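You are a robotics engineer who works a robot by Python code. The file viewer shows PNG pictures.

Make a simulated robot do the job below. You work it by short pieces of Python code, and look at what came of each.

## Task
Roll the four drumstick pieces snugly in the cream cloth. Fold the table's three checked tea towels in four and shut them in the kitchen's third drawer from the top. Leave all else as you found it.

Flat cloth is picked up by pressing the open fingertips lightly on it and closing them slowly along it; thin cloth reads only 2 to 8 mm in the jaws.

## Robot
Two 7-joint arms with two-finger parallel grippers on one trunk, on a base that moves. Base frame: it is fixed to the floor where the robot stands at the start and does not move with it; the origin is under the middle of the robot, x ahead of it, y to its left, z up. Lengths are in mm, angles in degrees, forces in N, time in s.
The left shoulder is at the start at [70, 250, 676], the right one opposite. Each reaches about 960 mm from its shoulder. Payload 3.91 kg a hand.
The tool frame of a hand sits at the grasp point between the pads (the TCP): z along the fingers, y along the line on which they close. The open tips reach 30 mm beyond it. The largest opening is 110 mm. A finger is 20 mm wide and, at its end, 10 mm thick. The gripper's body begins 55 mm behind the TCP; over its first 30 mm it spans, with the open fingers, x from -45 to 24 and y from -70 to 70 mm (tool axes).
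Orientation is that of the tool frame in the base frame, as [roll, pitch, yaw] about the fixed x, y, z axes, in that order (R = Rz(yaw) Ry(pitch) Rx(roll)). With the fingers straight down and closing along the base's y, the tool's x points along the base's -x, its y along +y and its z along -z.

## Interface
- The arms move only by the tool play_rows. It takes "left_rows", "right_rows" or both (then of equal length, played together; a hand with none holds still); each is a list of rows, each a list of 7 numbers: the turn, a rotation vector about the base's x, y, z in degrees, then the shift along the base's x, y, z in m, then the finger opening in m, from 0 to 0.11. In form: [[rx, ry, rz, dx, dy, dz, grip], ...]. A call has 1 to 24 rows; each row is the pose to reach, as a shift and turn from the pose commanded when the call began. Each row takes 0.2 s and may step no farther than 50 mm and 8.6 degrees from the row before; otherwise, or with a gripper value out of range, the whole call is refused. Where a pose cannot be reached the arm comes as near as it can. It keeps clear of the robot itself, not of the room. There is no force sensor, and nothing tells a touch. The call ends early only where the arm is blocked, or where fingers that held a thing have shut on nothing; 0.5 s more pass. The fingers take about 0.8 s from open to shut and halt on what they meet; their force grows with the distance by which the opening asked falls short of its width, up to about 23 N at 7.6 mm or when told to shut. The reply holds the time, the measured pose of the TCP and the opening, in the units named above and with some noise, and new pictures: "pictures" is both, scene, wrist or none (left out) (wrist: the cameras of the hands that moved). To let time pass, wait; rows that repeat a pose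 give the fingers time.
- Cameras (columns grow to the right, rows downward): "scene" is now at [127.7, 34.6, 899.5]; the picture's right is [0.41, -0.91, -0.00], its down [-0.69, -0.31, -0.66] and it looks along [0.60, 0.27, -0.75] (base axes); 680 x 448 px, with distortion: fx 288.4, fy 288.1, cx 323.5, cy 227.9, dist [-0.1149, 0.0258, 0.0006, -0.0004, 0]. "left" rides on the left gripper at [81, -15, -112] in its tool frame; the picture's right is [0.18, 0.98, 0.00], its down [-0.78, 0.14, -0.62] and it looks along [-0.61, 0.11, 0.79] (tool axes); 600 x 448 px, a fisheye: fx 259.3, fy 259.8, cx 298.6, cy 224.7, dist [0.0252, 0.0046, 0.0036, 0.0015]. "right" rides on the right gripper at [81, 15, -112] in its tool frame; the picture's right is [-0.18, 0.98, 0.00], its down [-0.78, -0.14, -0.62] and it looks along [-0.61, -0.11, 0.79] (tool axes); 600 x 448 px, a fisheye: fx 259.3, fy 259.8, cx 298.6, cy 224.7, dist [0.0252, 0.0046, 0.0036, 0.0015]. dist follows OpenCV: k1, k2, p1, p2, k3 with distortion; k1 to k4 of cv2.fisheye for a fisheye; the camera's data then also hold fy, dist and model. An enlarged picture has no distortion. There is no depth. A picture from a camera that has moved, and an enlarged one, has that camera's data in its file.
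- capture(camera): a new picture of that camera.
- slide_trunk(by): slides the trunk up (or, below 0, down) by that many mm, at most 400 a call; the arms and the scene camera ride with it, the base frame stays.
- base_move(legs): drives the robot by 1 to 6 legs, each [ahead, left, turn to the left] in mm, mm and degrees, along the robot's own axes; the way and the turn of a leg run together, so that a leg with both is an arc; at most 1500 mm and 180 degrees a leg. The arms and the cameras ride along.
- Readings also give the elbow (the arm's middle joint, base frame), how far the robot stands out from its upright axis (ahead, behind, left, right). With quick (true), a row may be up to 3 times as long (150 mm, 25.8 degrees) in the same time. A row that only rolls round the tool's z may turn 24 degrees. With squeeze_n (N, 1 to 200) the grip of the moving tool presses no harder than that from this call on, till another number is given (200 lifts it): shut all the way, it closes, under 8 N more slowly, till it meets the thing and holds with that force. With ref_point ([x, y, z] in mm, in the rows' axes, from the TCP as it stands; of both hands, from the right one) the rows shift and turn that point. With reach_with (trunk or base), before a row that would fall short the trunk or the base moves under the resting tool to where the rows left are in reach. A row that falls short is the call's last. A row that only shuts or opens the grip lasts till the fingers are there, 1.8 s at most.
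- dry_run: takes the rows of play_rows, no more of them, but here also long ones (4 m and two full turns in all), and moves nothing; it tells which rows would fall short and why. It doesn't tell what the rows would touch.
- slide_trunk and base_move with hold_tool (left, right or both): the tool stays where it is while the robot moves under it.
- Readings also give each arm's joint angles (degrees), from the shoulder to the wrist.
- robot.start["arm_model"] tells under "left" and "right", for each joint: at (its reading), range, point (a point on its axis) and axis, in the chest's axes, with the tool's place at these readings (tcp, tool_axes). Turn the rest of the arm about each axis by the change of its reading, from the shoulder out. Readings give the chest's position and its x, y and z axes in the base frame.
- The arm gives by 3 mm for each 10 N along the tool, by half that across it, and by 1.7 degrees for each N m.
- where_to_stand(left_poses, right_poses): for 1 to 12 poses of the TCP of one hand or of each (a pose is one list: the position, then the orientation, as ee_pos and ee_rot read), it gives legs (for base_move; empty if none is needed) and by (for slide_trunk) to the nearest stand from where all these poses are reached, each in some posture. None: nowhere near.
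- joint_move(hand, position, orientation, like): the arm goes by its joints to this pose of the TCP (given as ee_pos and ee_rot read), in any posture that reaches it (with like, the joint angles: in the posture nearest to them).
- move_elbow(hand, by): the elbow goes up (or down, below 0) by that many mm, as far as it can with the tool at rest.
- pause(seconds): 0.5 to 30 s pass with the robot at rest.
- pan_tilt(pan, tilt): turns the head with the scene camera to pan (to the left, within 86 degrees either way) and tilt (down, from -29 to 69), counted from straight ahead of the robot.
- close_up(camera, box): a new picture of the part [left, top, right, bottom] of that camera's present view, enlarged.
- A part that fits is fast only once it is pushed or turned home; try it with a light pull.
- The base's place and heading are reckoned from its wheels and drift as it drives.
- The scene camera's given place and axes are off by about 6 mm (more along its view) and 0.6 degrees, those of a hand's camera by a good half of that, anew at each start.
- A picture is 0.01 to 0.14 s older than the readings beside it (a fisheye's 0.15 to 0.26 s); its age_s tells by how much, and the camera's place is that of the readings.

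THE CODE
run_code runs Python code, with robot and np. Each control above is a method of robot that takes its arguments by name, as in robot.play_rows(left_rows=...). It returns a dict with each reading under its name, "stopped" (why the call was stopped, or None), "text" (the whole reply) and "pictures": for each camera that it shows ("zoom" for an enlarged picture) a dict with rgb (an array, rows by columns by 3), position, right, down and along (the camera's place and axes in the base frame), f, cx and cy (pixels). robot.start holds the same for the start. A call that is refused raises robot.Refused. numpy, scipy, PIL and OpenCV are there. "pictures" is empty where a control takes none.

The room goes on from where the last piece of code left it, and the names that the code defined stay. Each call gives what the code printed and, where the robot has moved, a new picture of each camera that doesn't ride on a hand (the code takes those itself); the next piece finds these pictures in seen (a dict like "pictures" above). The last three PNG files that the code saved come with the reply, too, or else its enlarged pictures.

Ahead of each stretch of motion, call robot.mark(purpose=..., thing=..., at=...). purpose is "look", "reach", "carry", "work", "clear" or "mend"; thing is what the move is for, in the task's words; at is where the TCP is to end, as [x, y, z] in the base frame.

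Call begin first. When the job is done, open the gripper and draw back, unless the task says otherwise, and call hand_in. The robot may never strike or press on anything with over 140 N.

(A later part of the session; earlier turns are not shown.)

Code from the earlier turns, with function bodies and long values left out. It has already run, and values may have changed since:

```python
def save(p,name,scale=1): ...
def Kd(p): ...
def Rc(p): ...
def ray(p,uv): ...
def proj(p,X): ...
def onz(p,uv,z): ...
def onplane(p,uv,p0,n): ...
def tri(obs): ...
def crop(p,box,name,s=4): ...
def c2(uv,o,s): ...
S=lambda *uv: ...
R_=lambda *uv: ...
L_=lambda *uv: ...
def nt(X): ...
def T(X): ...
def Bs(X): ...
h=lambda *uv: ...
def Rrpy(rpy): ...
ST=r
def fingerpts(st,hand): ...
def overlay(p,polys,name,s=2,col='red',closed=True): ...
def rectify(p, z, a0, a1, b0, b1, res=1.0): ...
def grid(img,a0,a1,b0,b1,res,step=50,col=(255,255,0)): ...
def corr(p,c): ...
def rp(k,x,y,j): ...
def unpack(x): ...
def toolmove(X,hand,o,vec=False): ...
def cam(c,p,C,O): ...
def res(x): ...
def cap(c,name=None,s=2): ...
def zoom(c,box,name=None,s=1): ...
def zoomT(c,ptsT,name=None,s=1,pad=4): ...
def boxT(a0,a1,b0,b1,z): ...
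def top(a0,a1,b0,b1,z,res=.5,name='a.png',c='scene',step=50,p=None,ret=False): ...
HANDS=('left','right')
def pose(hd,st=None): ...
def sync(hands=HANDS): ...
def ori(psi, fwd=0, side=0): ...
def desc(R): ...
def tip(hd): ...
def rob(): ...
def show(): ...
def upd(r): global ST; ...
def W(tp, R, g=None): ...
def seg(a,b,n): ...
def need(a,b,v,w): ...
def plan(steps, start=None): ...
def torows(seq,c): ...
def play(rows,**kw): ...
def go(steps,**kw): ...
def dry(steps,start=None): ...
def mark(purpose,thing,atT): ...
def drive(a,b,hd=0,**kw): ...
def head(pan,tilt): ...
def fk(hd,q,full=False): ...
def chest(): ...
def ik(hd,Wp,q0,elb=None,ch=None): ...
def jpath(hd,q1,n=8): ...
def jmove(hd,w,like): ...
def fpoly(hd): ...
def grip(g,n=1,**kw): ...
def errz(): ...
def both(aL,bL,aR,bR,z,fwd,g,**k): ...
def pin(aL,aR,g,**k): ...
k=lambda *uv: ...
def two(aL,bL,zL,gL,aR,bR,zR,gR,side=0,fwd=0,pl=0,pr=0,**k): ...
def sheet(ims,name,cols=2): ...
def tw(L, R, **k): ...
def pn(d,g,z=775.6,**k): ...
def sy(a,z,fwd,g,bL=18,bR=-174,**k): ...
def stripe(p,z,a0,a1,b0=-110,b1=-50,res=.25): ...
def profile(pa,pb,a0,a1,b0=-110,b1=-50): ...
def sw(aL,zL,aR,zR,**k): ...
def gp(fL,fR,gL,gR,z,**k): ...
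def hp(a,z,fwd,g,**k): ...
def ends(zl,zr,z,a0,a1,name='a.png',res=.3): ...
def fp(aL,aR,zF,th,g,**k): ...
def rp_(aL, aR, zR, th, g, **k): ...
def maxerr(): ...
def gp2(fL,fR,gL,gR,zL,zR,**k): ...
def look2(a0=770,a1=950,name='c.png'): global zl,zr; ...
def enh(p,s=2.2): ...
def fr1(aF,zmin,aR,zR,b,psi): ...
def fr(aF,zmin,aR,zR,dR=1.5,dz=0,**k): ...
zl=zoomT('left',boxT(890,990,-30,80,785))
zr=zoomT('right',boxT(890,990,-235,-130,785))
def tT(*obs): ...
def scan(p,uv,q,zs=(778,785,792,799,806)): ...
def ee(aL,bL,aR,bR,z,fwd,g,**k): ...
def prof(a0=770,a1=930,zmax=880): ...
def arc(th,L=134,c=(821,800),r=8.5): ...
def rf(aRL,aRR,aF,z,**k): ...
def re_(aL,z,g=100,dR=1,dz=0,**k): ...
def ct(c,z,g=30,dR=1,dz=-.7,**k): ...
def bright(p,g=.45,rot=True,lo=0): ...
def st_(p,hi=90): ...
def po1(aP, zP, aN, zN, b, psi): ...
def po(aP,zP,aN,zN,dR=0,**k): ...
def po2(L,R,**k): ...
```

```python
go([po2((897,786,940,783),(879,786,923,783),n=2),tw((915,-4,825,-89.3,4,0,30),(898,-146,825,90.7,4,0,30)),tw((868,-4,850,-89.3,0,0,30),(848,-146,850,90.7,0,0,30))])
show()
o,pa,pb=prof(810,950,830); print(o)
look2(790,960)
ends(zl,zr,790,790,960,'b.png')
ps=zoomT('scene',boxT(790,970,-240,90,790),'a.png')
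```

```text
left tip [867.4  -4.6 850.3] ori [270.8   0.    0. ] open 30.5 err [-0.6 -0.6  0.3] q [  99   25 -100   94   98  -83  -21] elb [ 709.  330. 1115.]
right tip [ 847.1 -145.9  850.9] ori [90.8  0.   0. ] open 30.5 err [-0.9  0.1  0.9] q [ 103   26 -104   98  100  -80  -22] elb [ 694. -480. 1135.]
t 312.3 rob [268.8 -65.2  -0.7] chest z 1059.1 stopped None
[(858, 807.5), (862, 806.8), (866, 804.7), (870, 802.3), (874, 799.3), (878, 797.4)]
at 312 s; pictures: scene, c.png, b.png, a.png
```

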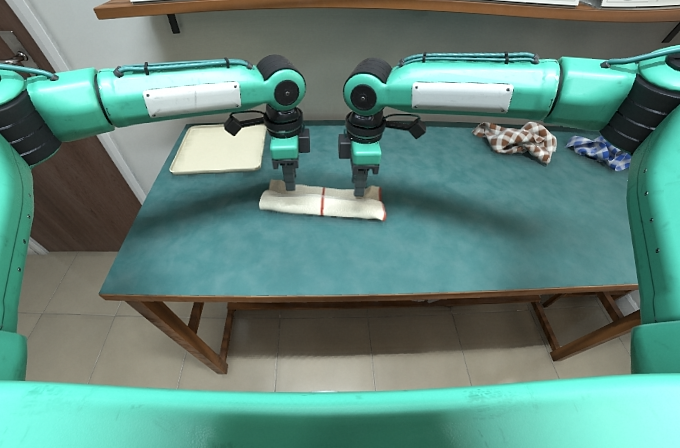

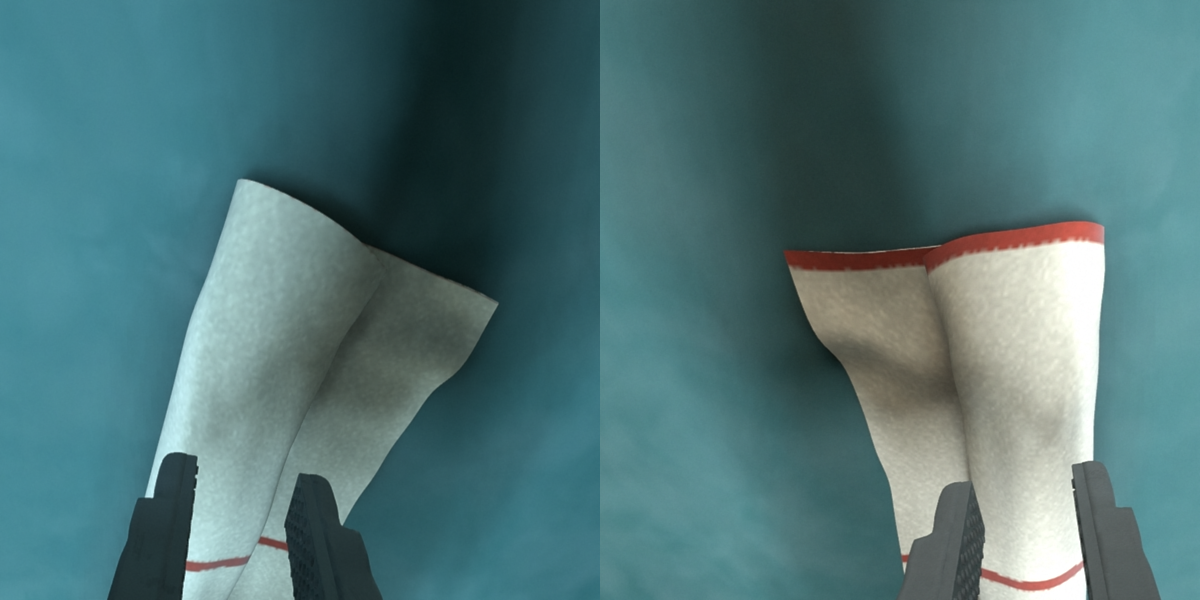

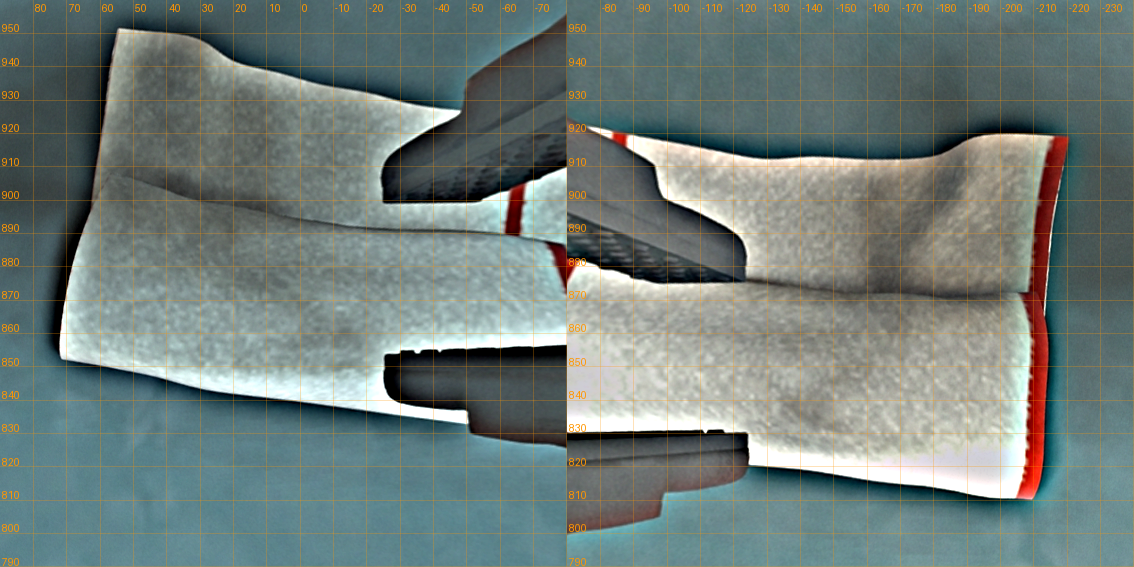

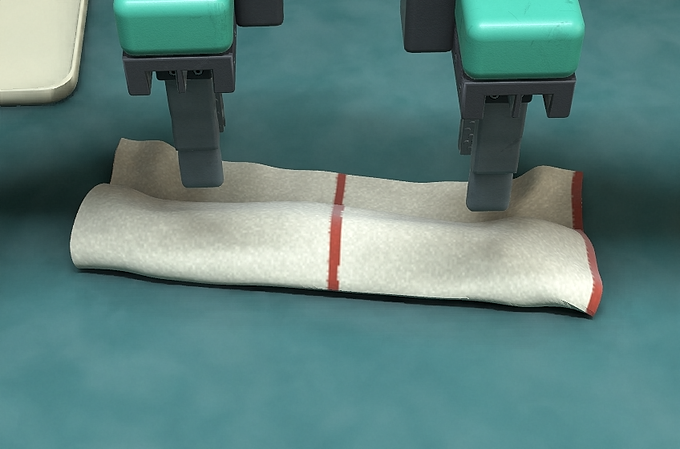

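```python
def cr(d,zL,zR,g=16,**k): return tw((851+d,-4-.15*d,zL,-96,0,0,g),(830+d,-146-.15*d,zR,84,0,0,g),**k)
mark('work','cream cloth',(940,-90,806))
zz={'left':808.,'right':808.}
go([cr(0,816,816),cr(0,808,808,n=1)]); e=errz(); print(e)
for i in range(4):
    if min(e[0].values())>=1.1: break
    for hd in HANDS:
        if e[0][hd]<1.1: zz[hd]-=1.5
    go([cr(0,zz['left'],zz['right'],n=1)]); e=errz(); print(e)
go([cr(30,zz['left'],zz['right'],v=10)]); print(errz())
look2(800,960)
ends(zl,zr,790,800,960,'b.png')
ps=zoomT('scene',boxT(790,970,-240,90,790),'a.png')
```

```text
({'left': -0.1, 'right': 0.2}, {'left': 807.9, 'right': 808.2})
({'left': 0.0, 'right': 0.9}, {'left': 806.5, 'right': 807.4})
({'left': 1.1, 'right': 2.0}, {'left': 806.1, 'right': 807.0})
({'left': 3.5, 'right': 3.2}, {'left': 808.5, 'right': 808.2})
at 317 s; pictures: scene, c.png, b.png, a.png
```

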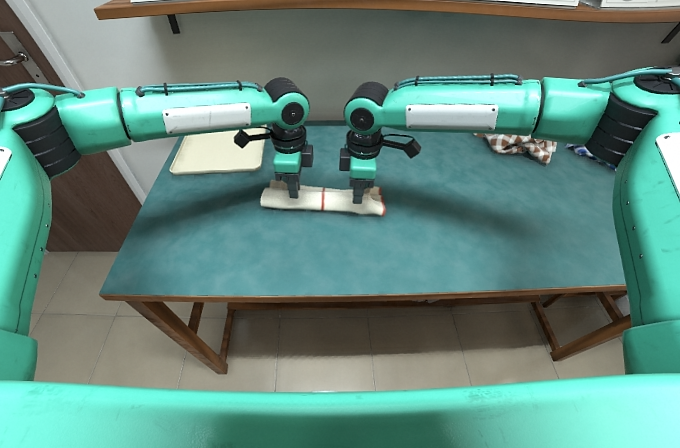

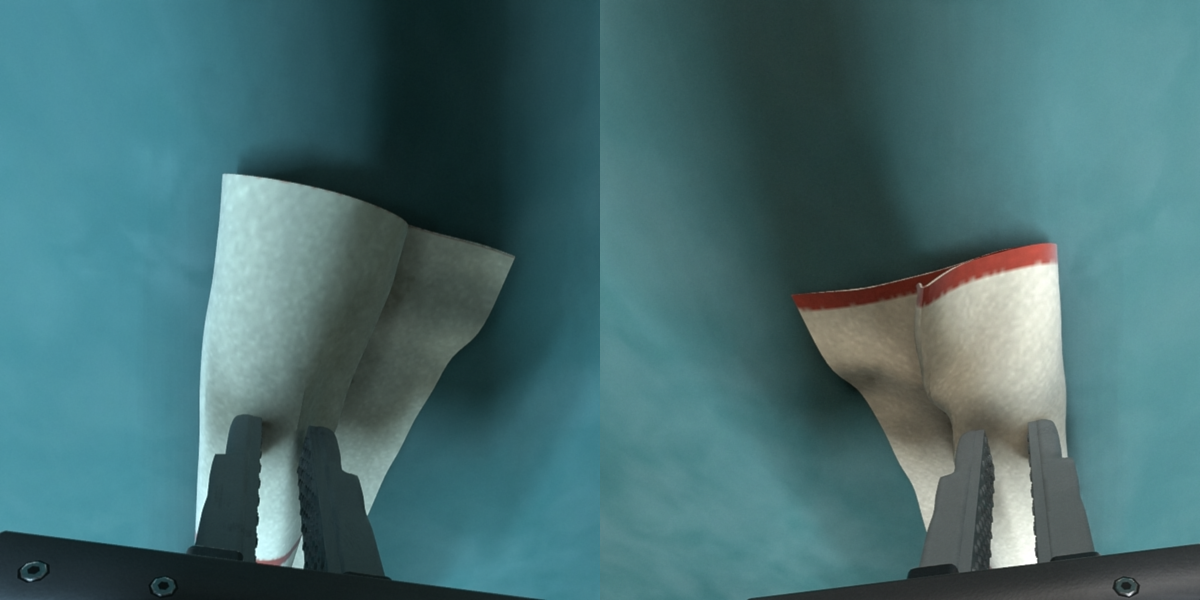

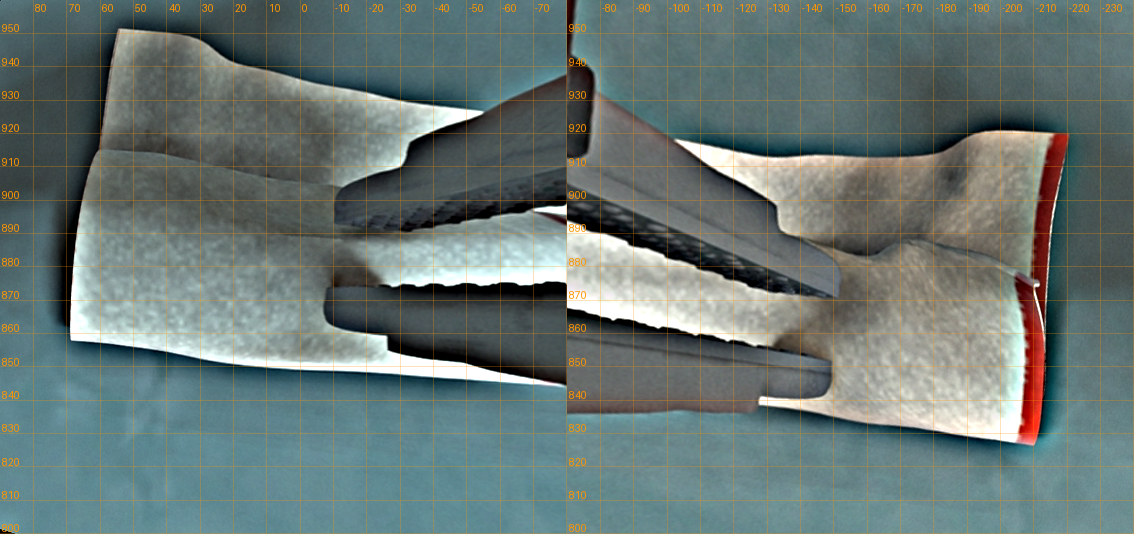

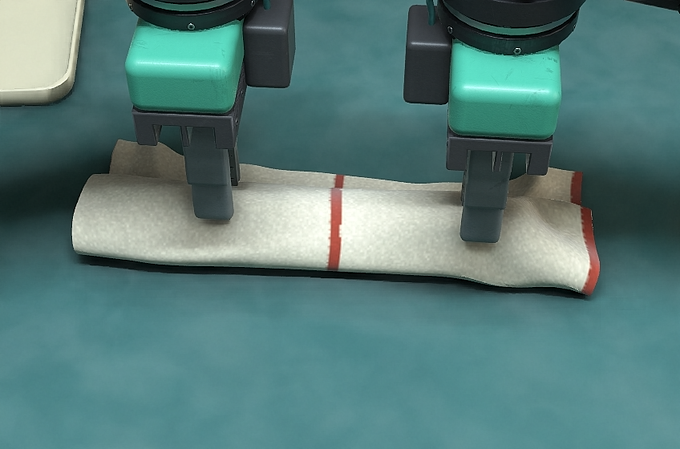

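```python
for d in (52,72):
    go([cr(d,805,805,v=11)]); print(d,errz())
look2(820,980)
ends(zl,zr,790,820,980,'b.png')
ps=zoomT('scene',boxT(810,990,-240,90,790),'a.png')
```

```text
52 ({'left': 1.2, 'right': 0.4}, {'left': 806.2, 'right': 805.4})
72 ({'left': 1.1, 'right': 0.9}, {'left': 806.1, 'right': 805.9})
at 322 s; pictures: scene, c.png, b.png, a.png
```

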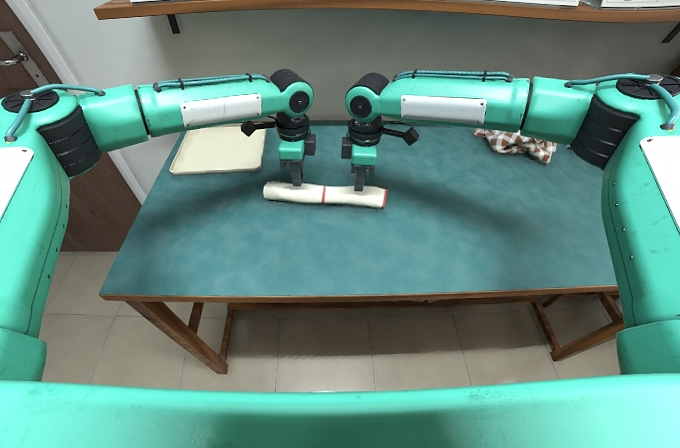

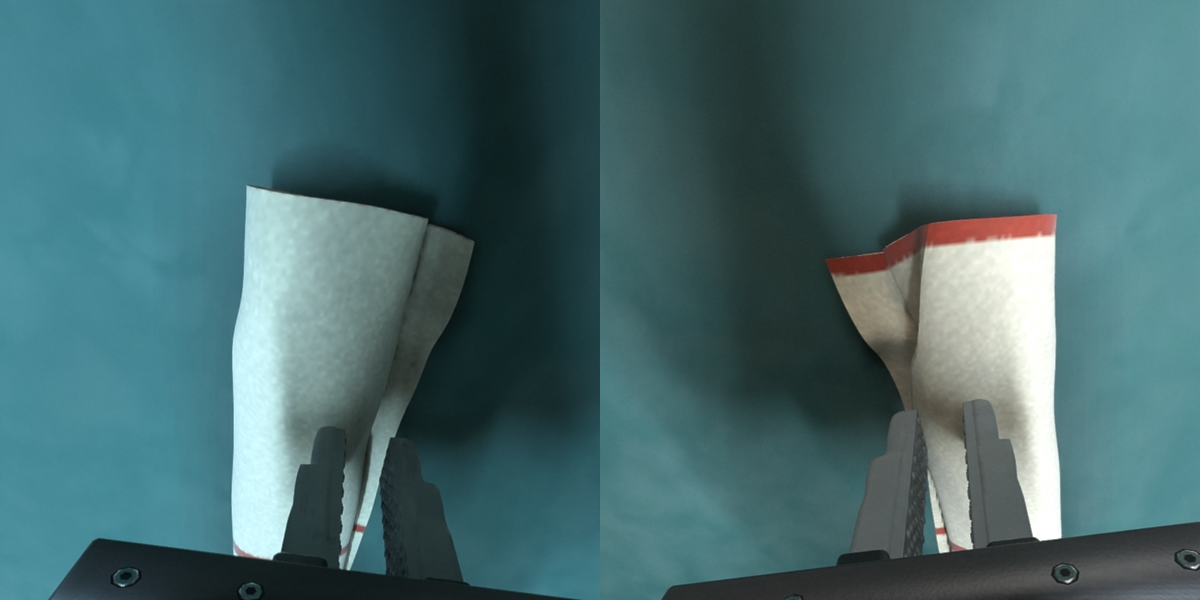

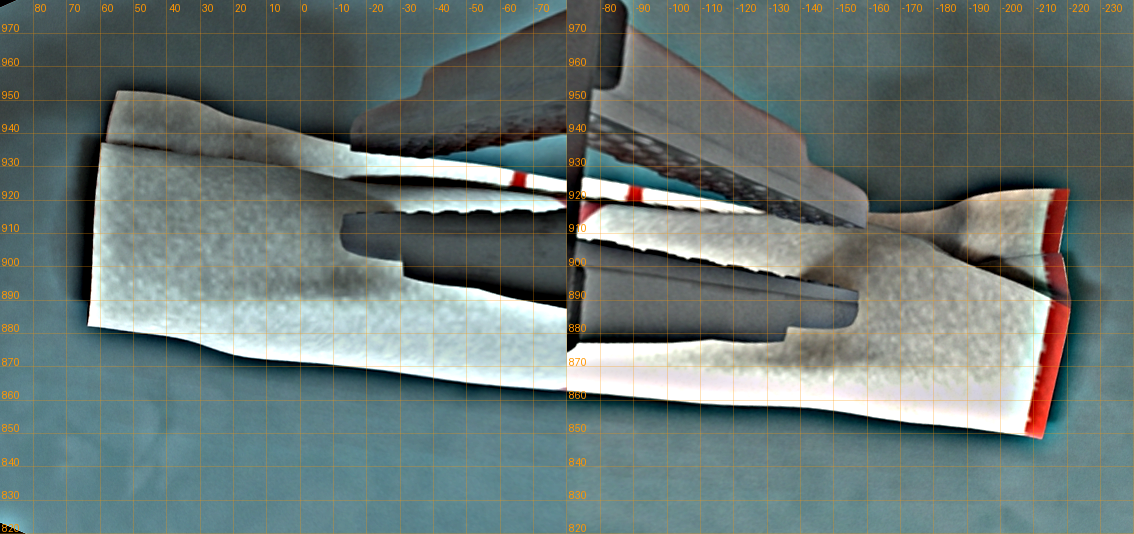

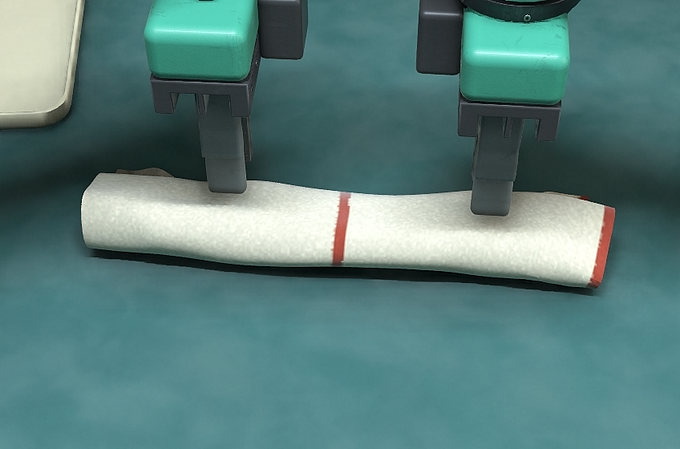

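```python
def cr(d,zL,zR,g=16,**k): return tw((884+d,-10-.12*d,zL,-96,0,0,g),(869+d,-152-.12*d,zR,84,0,0,g),**k)
zz={'left':806.,'right':806.}
go([cr(39,817,817,n=1),cr(0,817,817),cr(0,806,806,n=1)]); e=errz(); print(e)
for i in range(6):
    if min(e[0].values())>=1.1: break
    for hd in HANDS:
        if e[0][hd]<1.1: zz[hd]-=1.7
    go([cr(0,zz['left'],zz['right'],n=1)]); e=errz(); print(e)
for d in (25,48,68):
    go([cr(d,zz['left'],zz['right'],v=12)]); e=errz(); print(d,e)
    for hd in HANDS:
        if e[0][hd]<.8: zz[hd]-=2
        if e[0][hd]>4: zz[hd]+=2
look2(850,1010)
ends(zl,zr,790,850,1010,'b.png')
ps=zoomT('scene',boxT(830,1010,-240,90,790),'a.png')
```

```text
({'left': 0.5, 'right': 0.8}, {'left': 806.5, 'right': 806.8})
({'left': 2.2, 'right': 1.8}, {'left': 806.5, 'right': 806.1})
25 ({'left': 2.2, 'right': 2.3}, {'left': 806.5, 'right': 806.6})
48 ({'left': 0.7, 'right': 0.8}, {'left': 805.0, 'right': 805.1})
68 ({'left': 4.4, 'right': 0.6}, {'left': 806.7, 'right': 804.9})
at 327 s; pictures: scene, c.png, b.png, a.png
```

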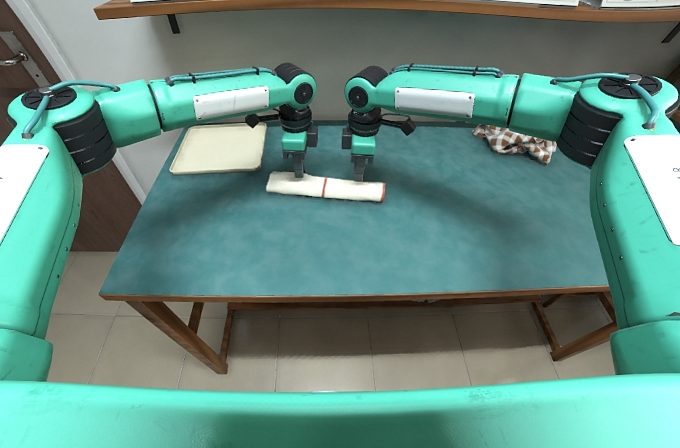

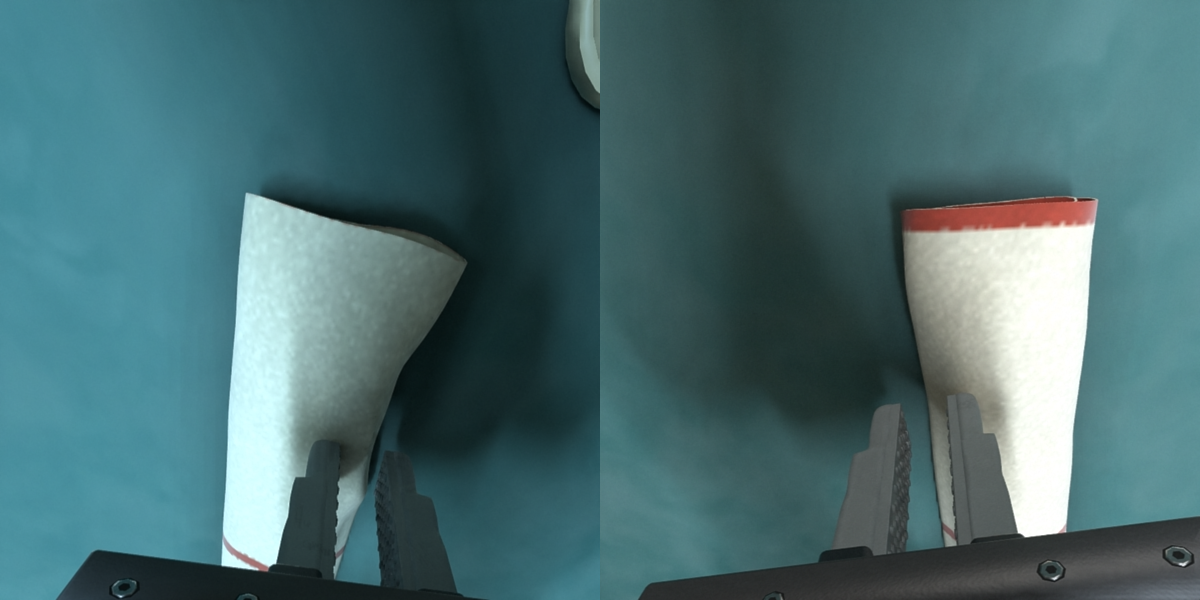

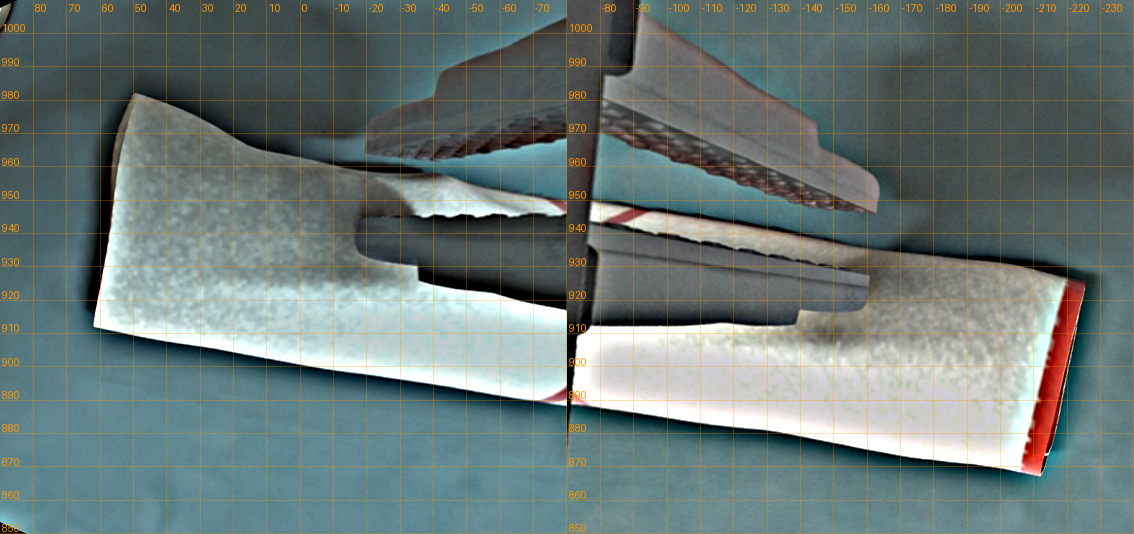

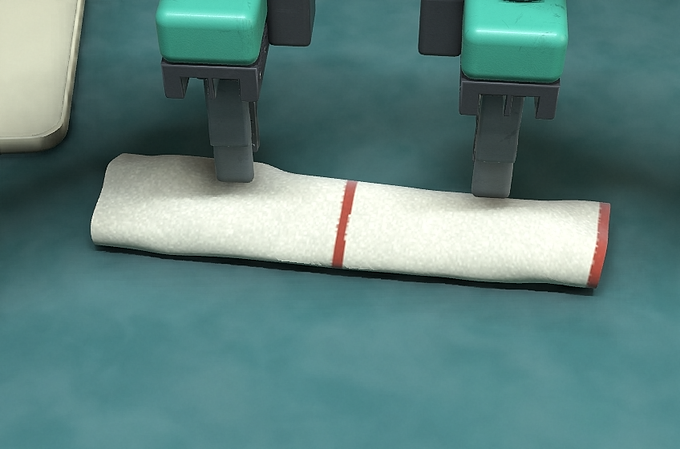

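```python
mark('clear','cream cloth',(920,-85,880))
go([cr(68,825,825,v=25),tw((925,-10,880,-90,0,0,90),(905,-155,880,90,0,0,90))])
o,pa,pb=prof(870,980,830); print(o)
look2(850,1010)
ends(zl,zr,790,850,1010,'b.png')
ps=zoomT('scene',boxT(830,1010,-240,90,790),'a.png')
```

```text
[(892, 794.5), (896, 796.9), (900, 798.6), (904, 799.9), (908, 801.3), (912, 802.5), (916, 803.6), (920, 804.6), (924, 805.2), (928, 805.1), (932, 804.1), (936, 801.2)]
at 329 s; pictures: scene, c.png, b.png, a.png
```

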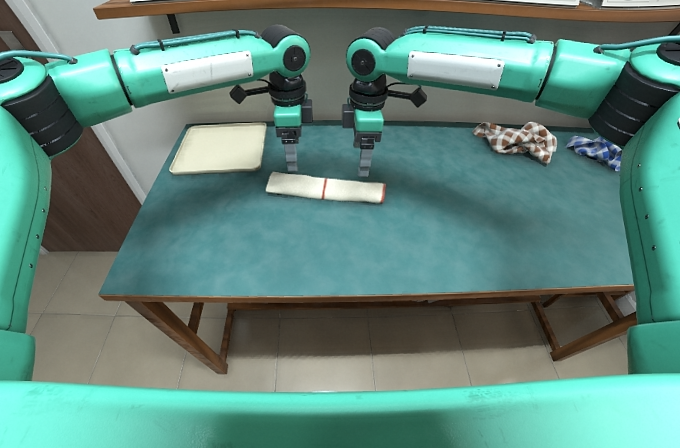

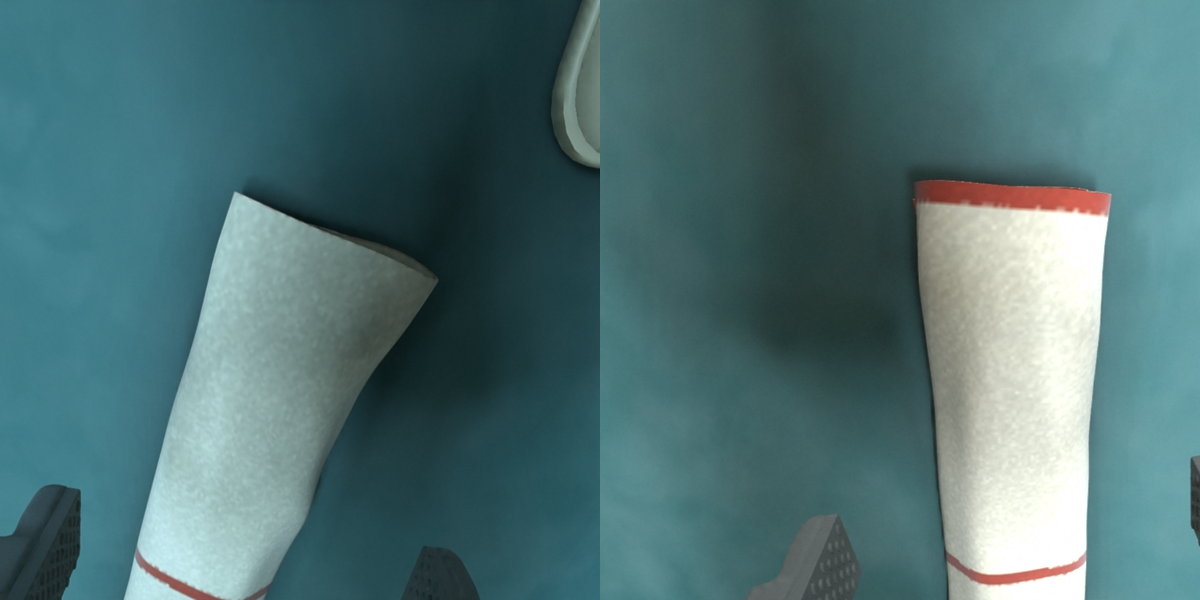

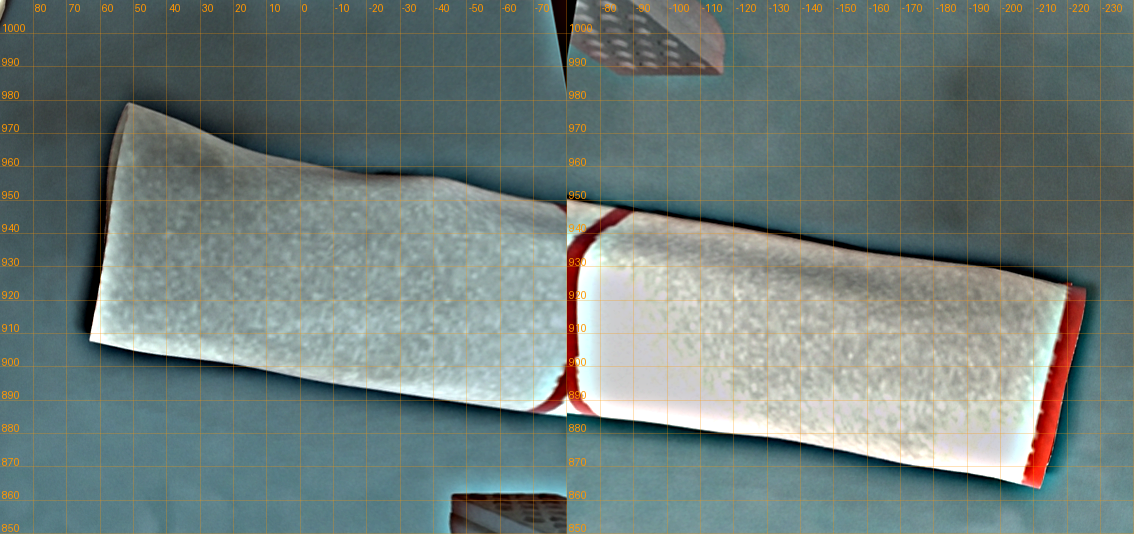

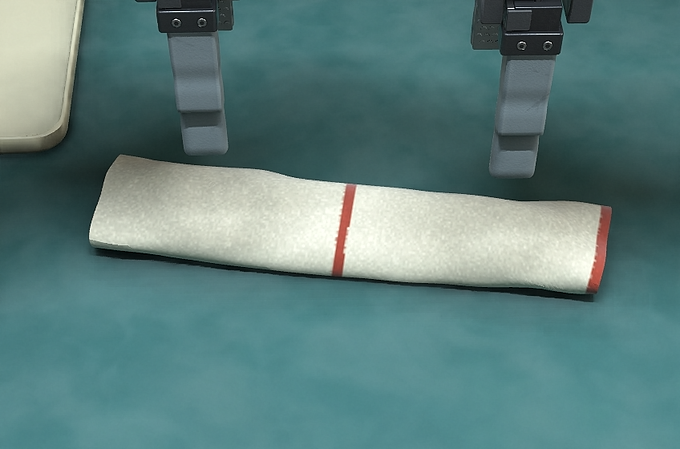

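```python
mark('look','tea towels',(905,-155,880))
head(-42,38)
p=cap('scene','a.png',2)
```

```text
at 330 s; pictures: scene, a.png
```

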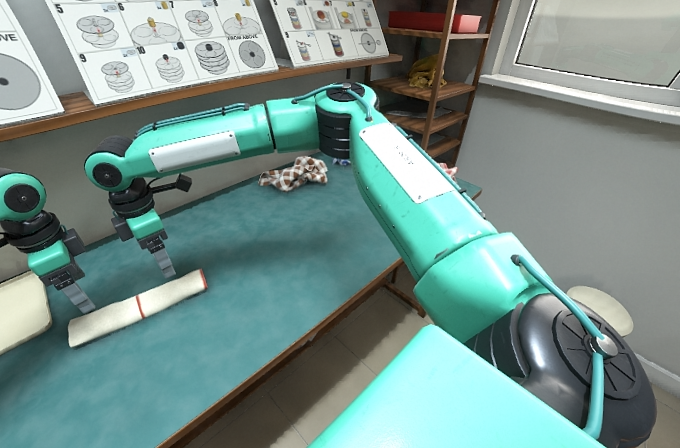

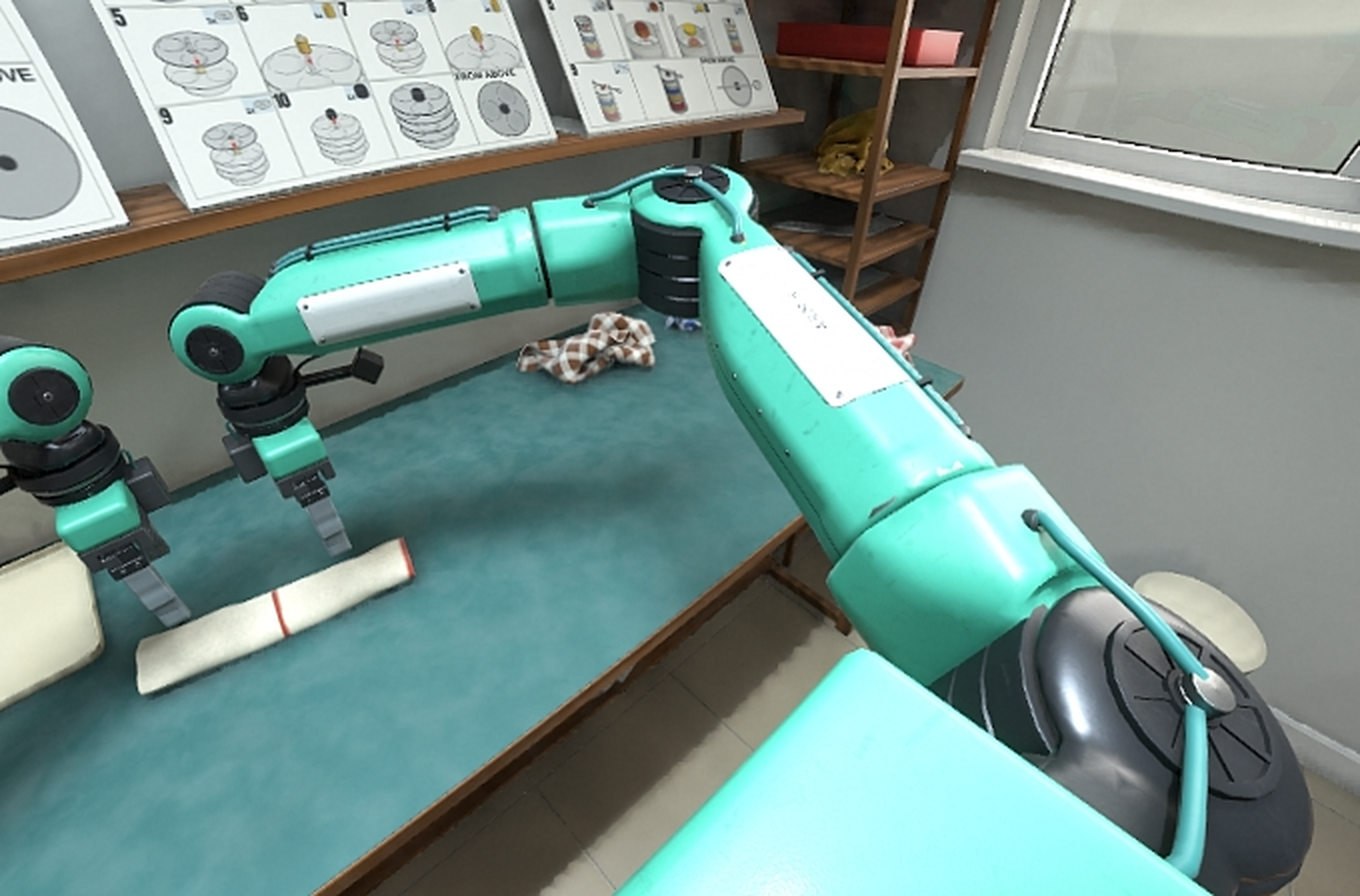

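```python
print('bin',T([-508,1194,0]).round())
print('wall foot',T(onz(p,[[1300/2,712/2],[1358/2,742/2]],80)).round())
print('table corner',T(onz(p,[[963/2,377/2]],776)).round())
for z in (250,300,400): print('bin lid',z,T(onz(p,[[1200/2,620/2],[1135/2,590/2],[1265/2,650/2]],z)).round())
for z in (900,1000,1100): print('sill',z,T(onz(p,[[960/2,155/2],[1358/2,232/2]],z)).round())
print('shelf right end',T(onz(p,[[803/2,112/2]],1150)).round())
print(ST['trunk travel left (down, up)'],ST['stands out'])
print(robot.start['arm_model']['right'])
```

```text
bin [  109. -1293.     0.]
wall foot [[ -268. -1622.    80.]
 [ -363. -1626.    80.]]
table corner [[  633. -1125.   776.]]
bin lid 250 [[   19. -1529.   250.]
 [  160. -1511.   250.]
 [ -108. -1544.   250.]]
bin lid 300 [[   37. -1461.   300.]
 [  171. -1445.   300.]
 [  -84. -1475.   300.]]
bin lid 400 [[   73. -1326.   400.]
 [  194. -1311.   400.]
 [  -35. -1339.   400.]]
sill 900 [[ 1242. -2506.   900.]
 [  117. -2594.   900.]]
sill 1000 [[ 1025. -1896.  1000.]
 [  188. -1962.  1000.]]
sill 1100 [[  808. -1286.  1100.]
 [  259. -1329.  1100.]]
shelf right end [[ 1040. -1113.  1150.]]
[-494.0, 446.0] [720.0, 290.0, 450.0, 470.0]
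{'at': [98.0, 18.14, -79.5, 114.41, -77.49, 98.15, -81.98], 'range': [[-66.0, 170.0], [-23.0, 147.0], [-147.0, 147.0], [2.0, 144.0], [-164.0, 164.0], [-115.0, 115.0], [-172.0, 172.0]], 'point': [[68.0, -175.1, 0.3], [68.0, -250.7, 0.3], [180.9, -288.1, 16.4], [449.8, -356.6, 58.7], [453.1, -238.6, 80.6], [418.8, 7.8, 118.2], [418.8, 8.2, 63.2]], 'axis': [[0.0, -1.0, -0.0011], [0.1421, 0.001, -0.9898], [0.9406, -0.3115, 0.1347], [-0.1959, -0.1742, 0.965], [-0.1365, 0.9794, 0.1491], [-0.9905, -0.1378, -0.0016], [0.0006, 0.0075, -1.0]], 'slides': [False, False, False, False, False, False, False], 'tcp': [418.9, 9.2, -71.8], 'tool_axes': [[-1.0, 0.0018, -0.0005], [0.0018, 1.0, 0.0075], [0.0006, 0.0075, -1.0]]}
at 330 s; pictures: none, as the robot has not moved
```

```python
mark('reach','tea towels',(860,-900,960))
st=[tw((850,230,960,-90,0,0,60),(850,-380,960,90,0,0,60))]
r=dry(st)
go(st)
head(0,42)
drive(330,-620,0)
show()
p=cap('scene','a.png',2)
```

```text
7 rows; every row is in reach
left tip [ 909.8 -309.6  961.4] ori [270.8   0.2  -0.1] open 59.6 err [0. 0. 0.] q [110  54 -98 101 103 -96 -42] elb [ 640.  -52. 1142.]
right tip [ 919.2 -918.4  959.6] ori [90.9 -0.1 -0.3] open 60.2 err [0. 0. 0.] q [ 113   53 -103  100  104  -93  -45] elb [  644. -1169.  1156.]
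t 337.5 rob [ 335.  -612.     0.4] chest z 1058.5 stopped None
at 338 s; pictures: scene, a.png
```

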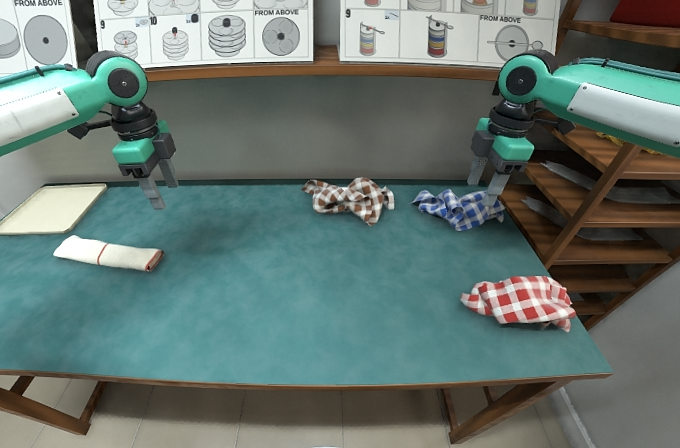

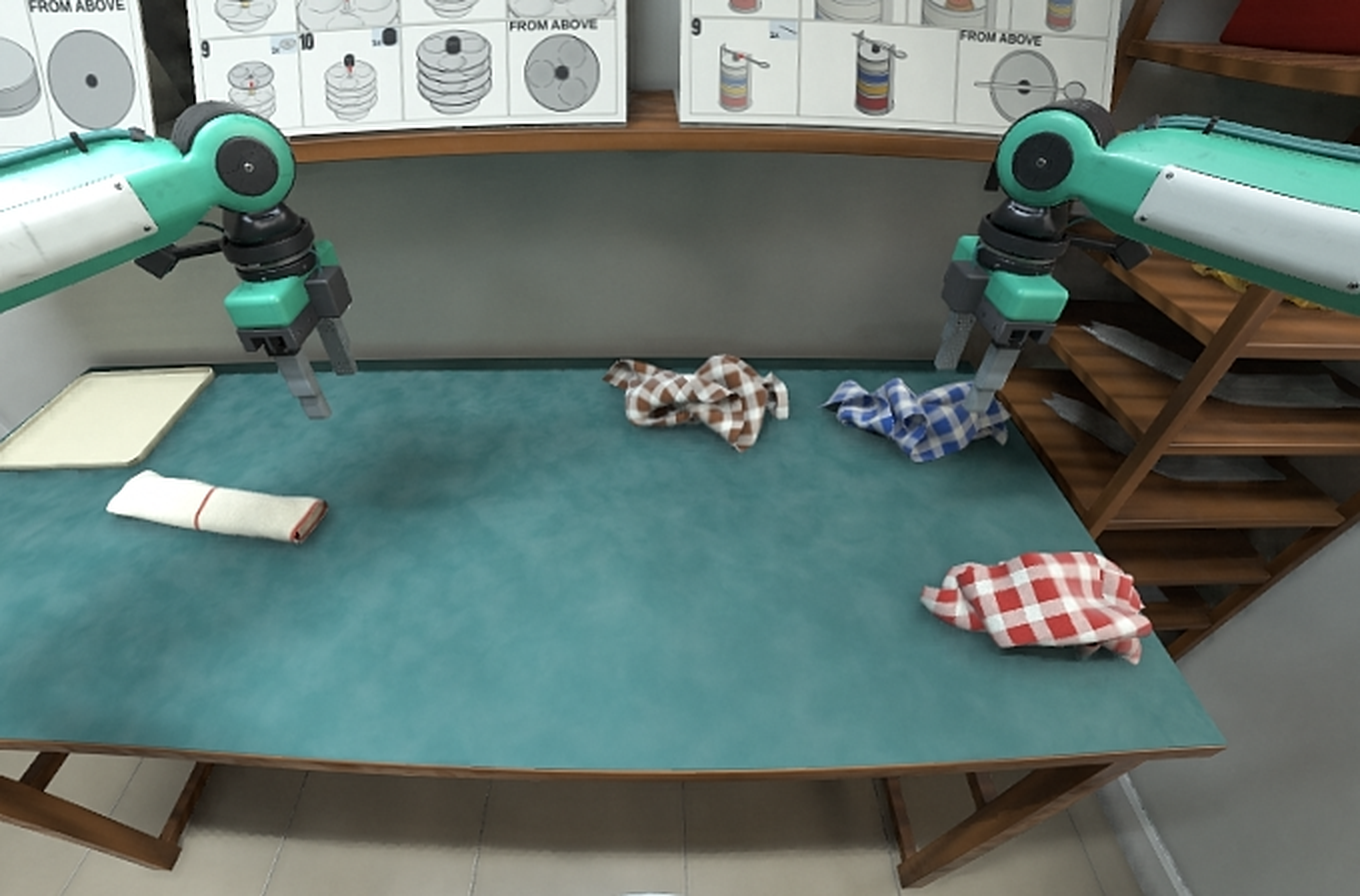

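```python
print('near edge',T(onz(p,np.array([[20,742],[400,762],[680,768],[1000,760],[1226,746]])/2,776)).round()[:,:2].tolist())
print('right edge',T(onz(p,np.array([[1226,746],[1160,645],[1090,540],[1010,425]])/2,776)).round()[:,:2].tolist())
print('far edge',T(onz(p,np.array([[300,372],[560,370],[820,372]])/2,776)).round()[:,:2].tolist())
zb=zoomT('scene',boxT(1010,1240,-800,-520,800)); zu=zoomT('scene',boxT(980,1200,-1130,-850,800)); zd=zoomT('scene',boxT(700,900,-1130,-850,800))
sheet([zb,zu,zd],'a.png')
rb=zoomT('right',boxT(1010,1240,-800,-520,800)); ru=zoomT('right',boxT(980,1200,-1130,-850,800)); rd=zoomT('right',boxT(700,900,-1130,-850,800))
sheet([rb,ru,rd,cap('right')],'b.png')
```

```text
near edge [[636.0, -37.0], [637.0, -401.0], [636.0, -638.0], [632.0, -915.0], [630.0, -1136.0]]
right edge [[630.0, -1136.0], [732.0, -1136.0], [869.0, -1135.0], [1079.0, -1132.0]]
far edge [[1215.0, -56.0], [1210.0, -478.0], [1205.0, -879.0]]
at 338 s; pictures: a.png, b.png
```

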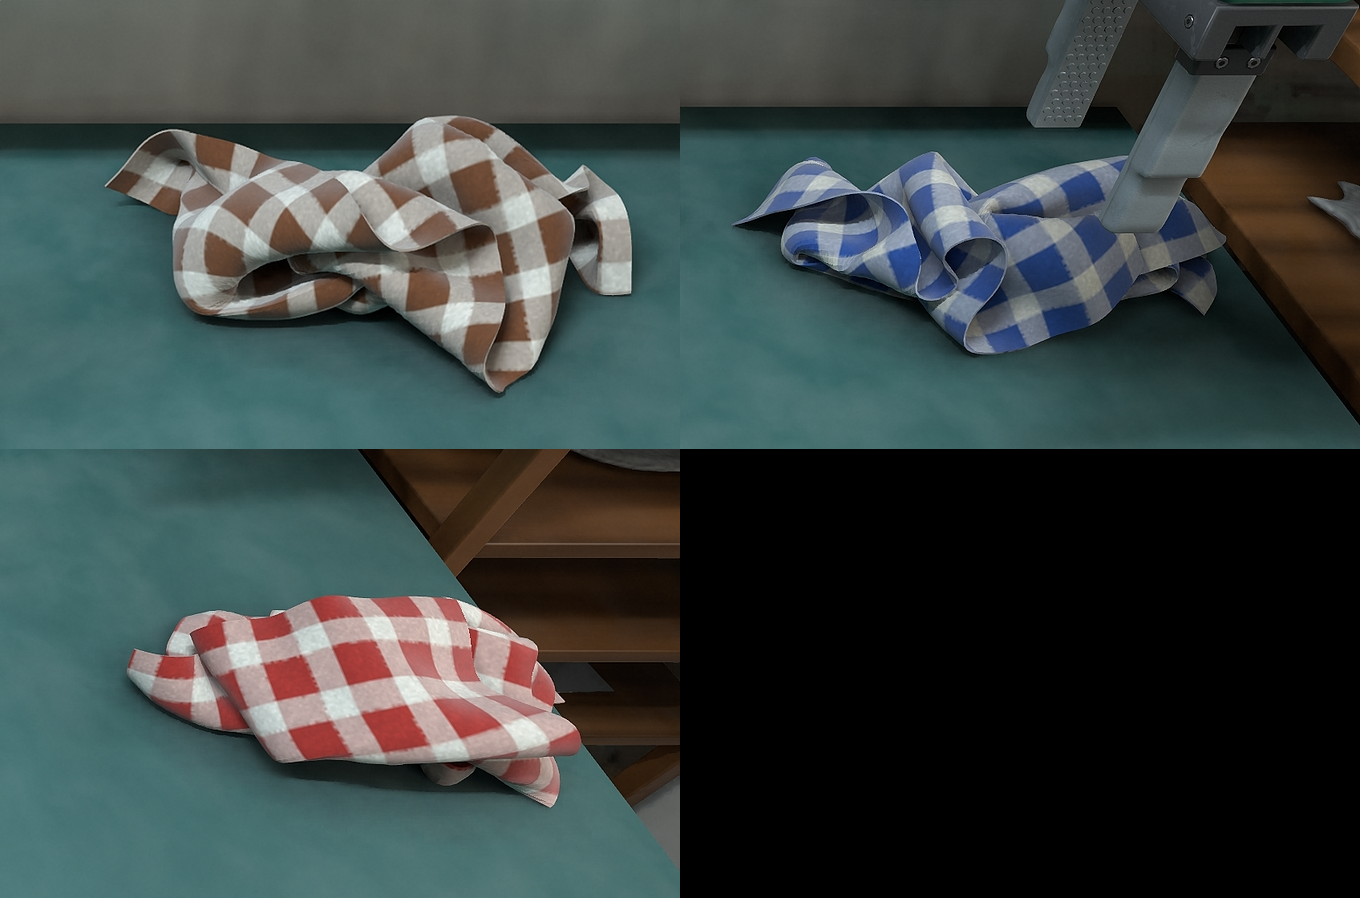

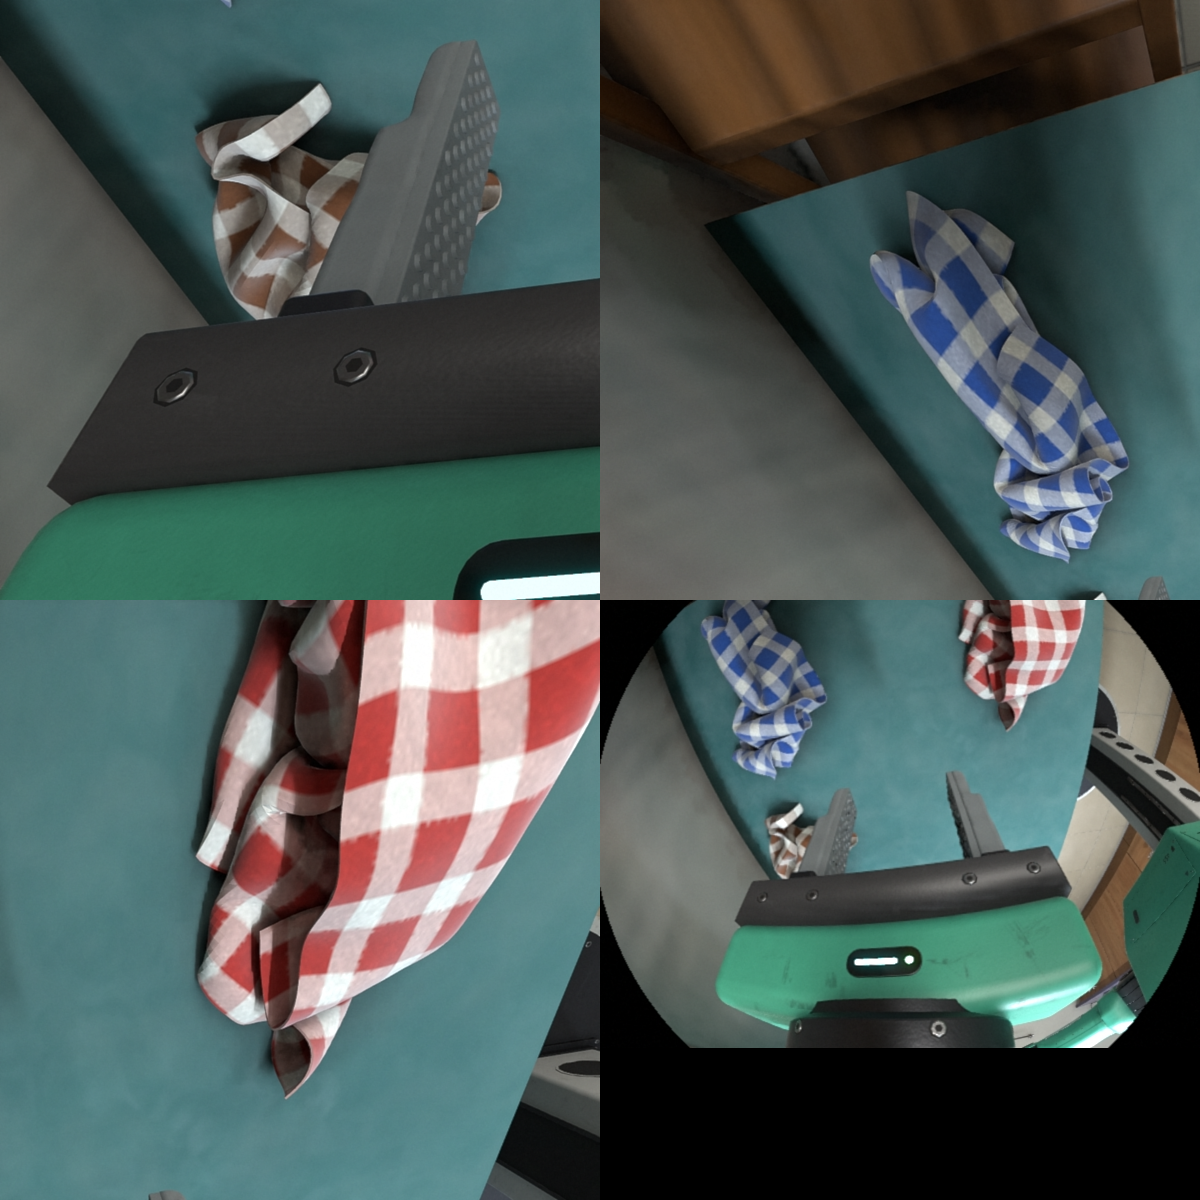

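```python
print('tip',tT((zd,[135,650-449]),(rd,[288,1098-600])))
print('flap corner',tT((zd,[192,631-449]),(rd,[275,1028-600])))
mark('reach','red tea towel',(810,-900,900))
st=[dict(right=W((815,-915,905),ori(90,0,0),60))]
r=dry(st); go(st); show()
zd=zoomT('scene',np.r_[boxT(720,890,-1110,-860,776),boxT(720,890,-1110,-860,850)]); rd=zoomT('right',np.r_[boxT(720,890,-1050,-860,776)])
save(zd,'a.png',2); sheet([rd,cap('right')],'b.png')
```

```text
tip (array([ 791.4, -892. ,  804.5]), [2.9, 2.9])
flap corner (array([ 803.3, -929.9,  806.1]), [3.2, 3.2])
3 rows; every row is in reach
left tip [ 909.4 -307.1  960.6] ori [270.7   0.2   0.1] open 59.6 err [-0.4  2.6 -0.8] q [110  54 -98 101 103 -96 -42] elb [ 641.  -51. 1142.]
right tip [ 815.3 -912.7  906. ] ori [90.   0.2 -0. ] open 60.2 err [0.4 2.3 1. ] q [ 112   63 -105  121  101  -89  -34] elb [  591. -1210.  1129.]
t 339.2 rob [ 334.9 -611.6    0.3] chest z 1058.3 stopped None
at 339 s; pictures: scene, a.png, b.png
```

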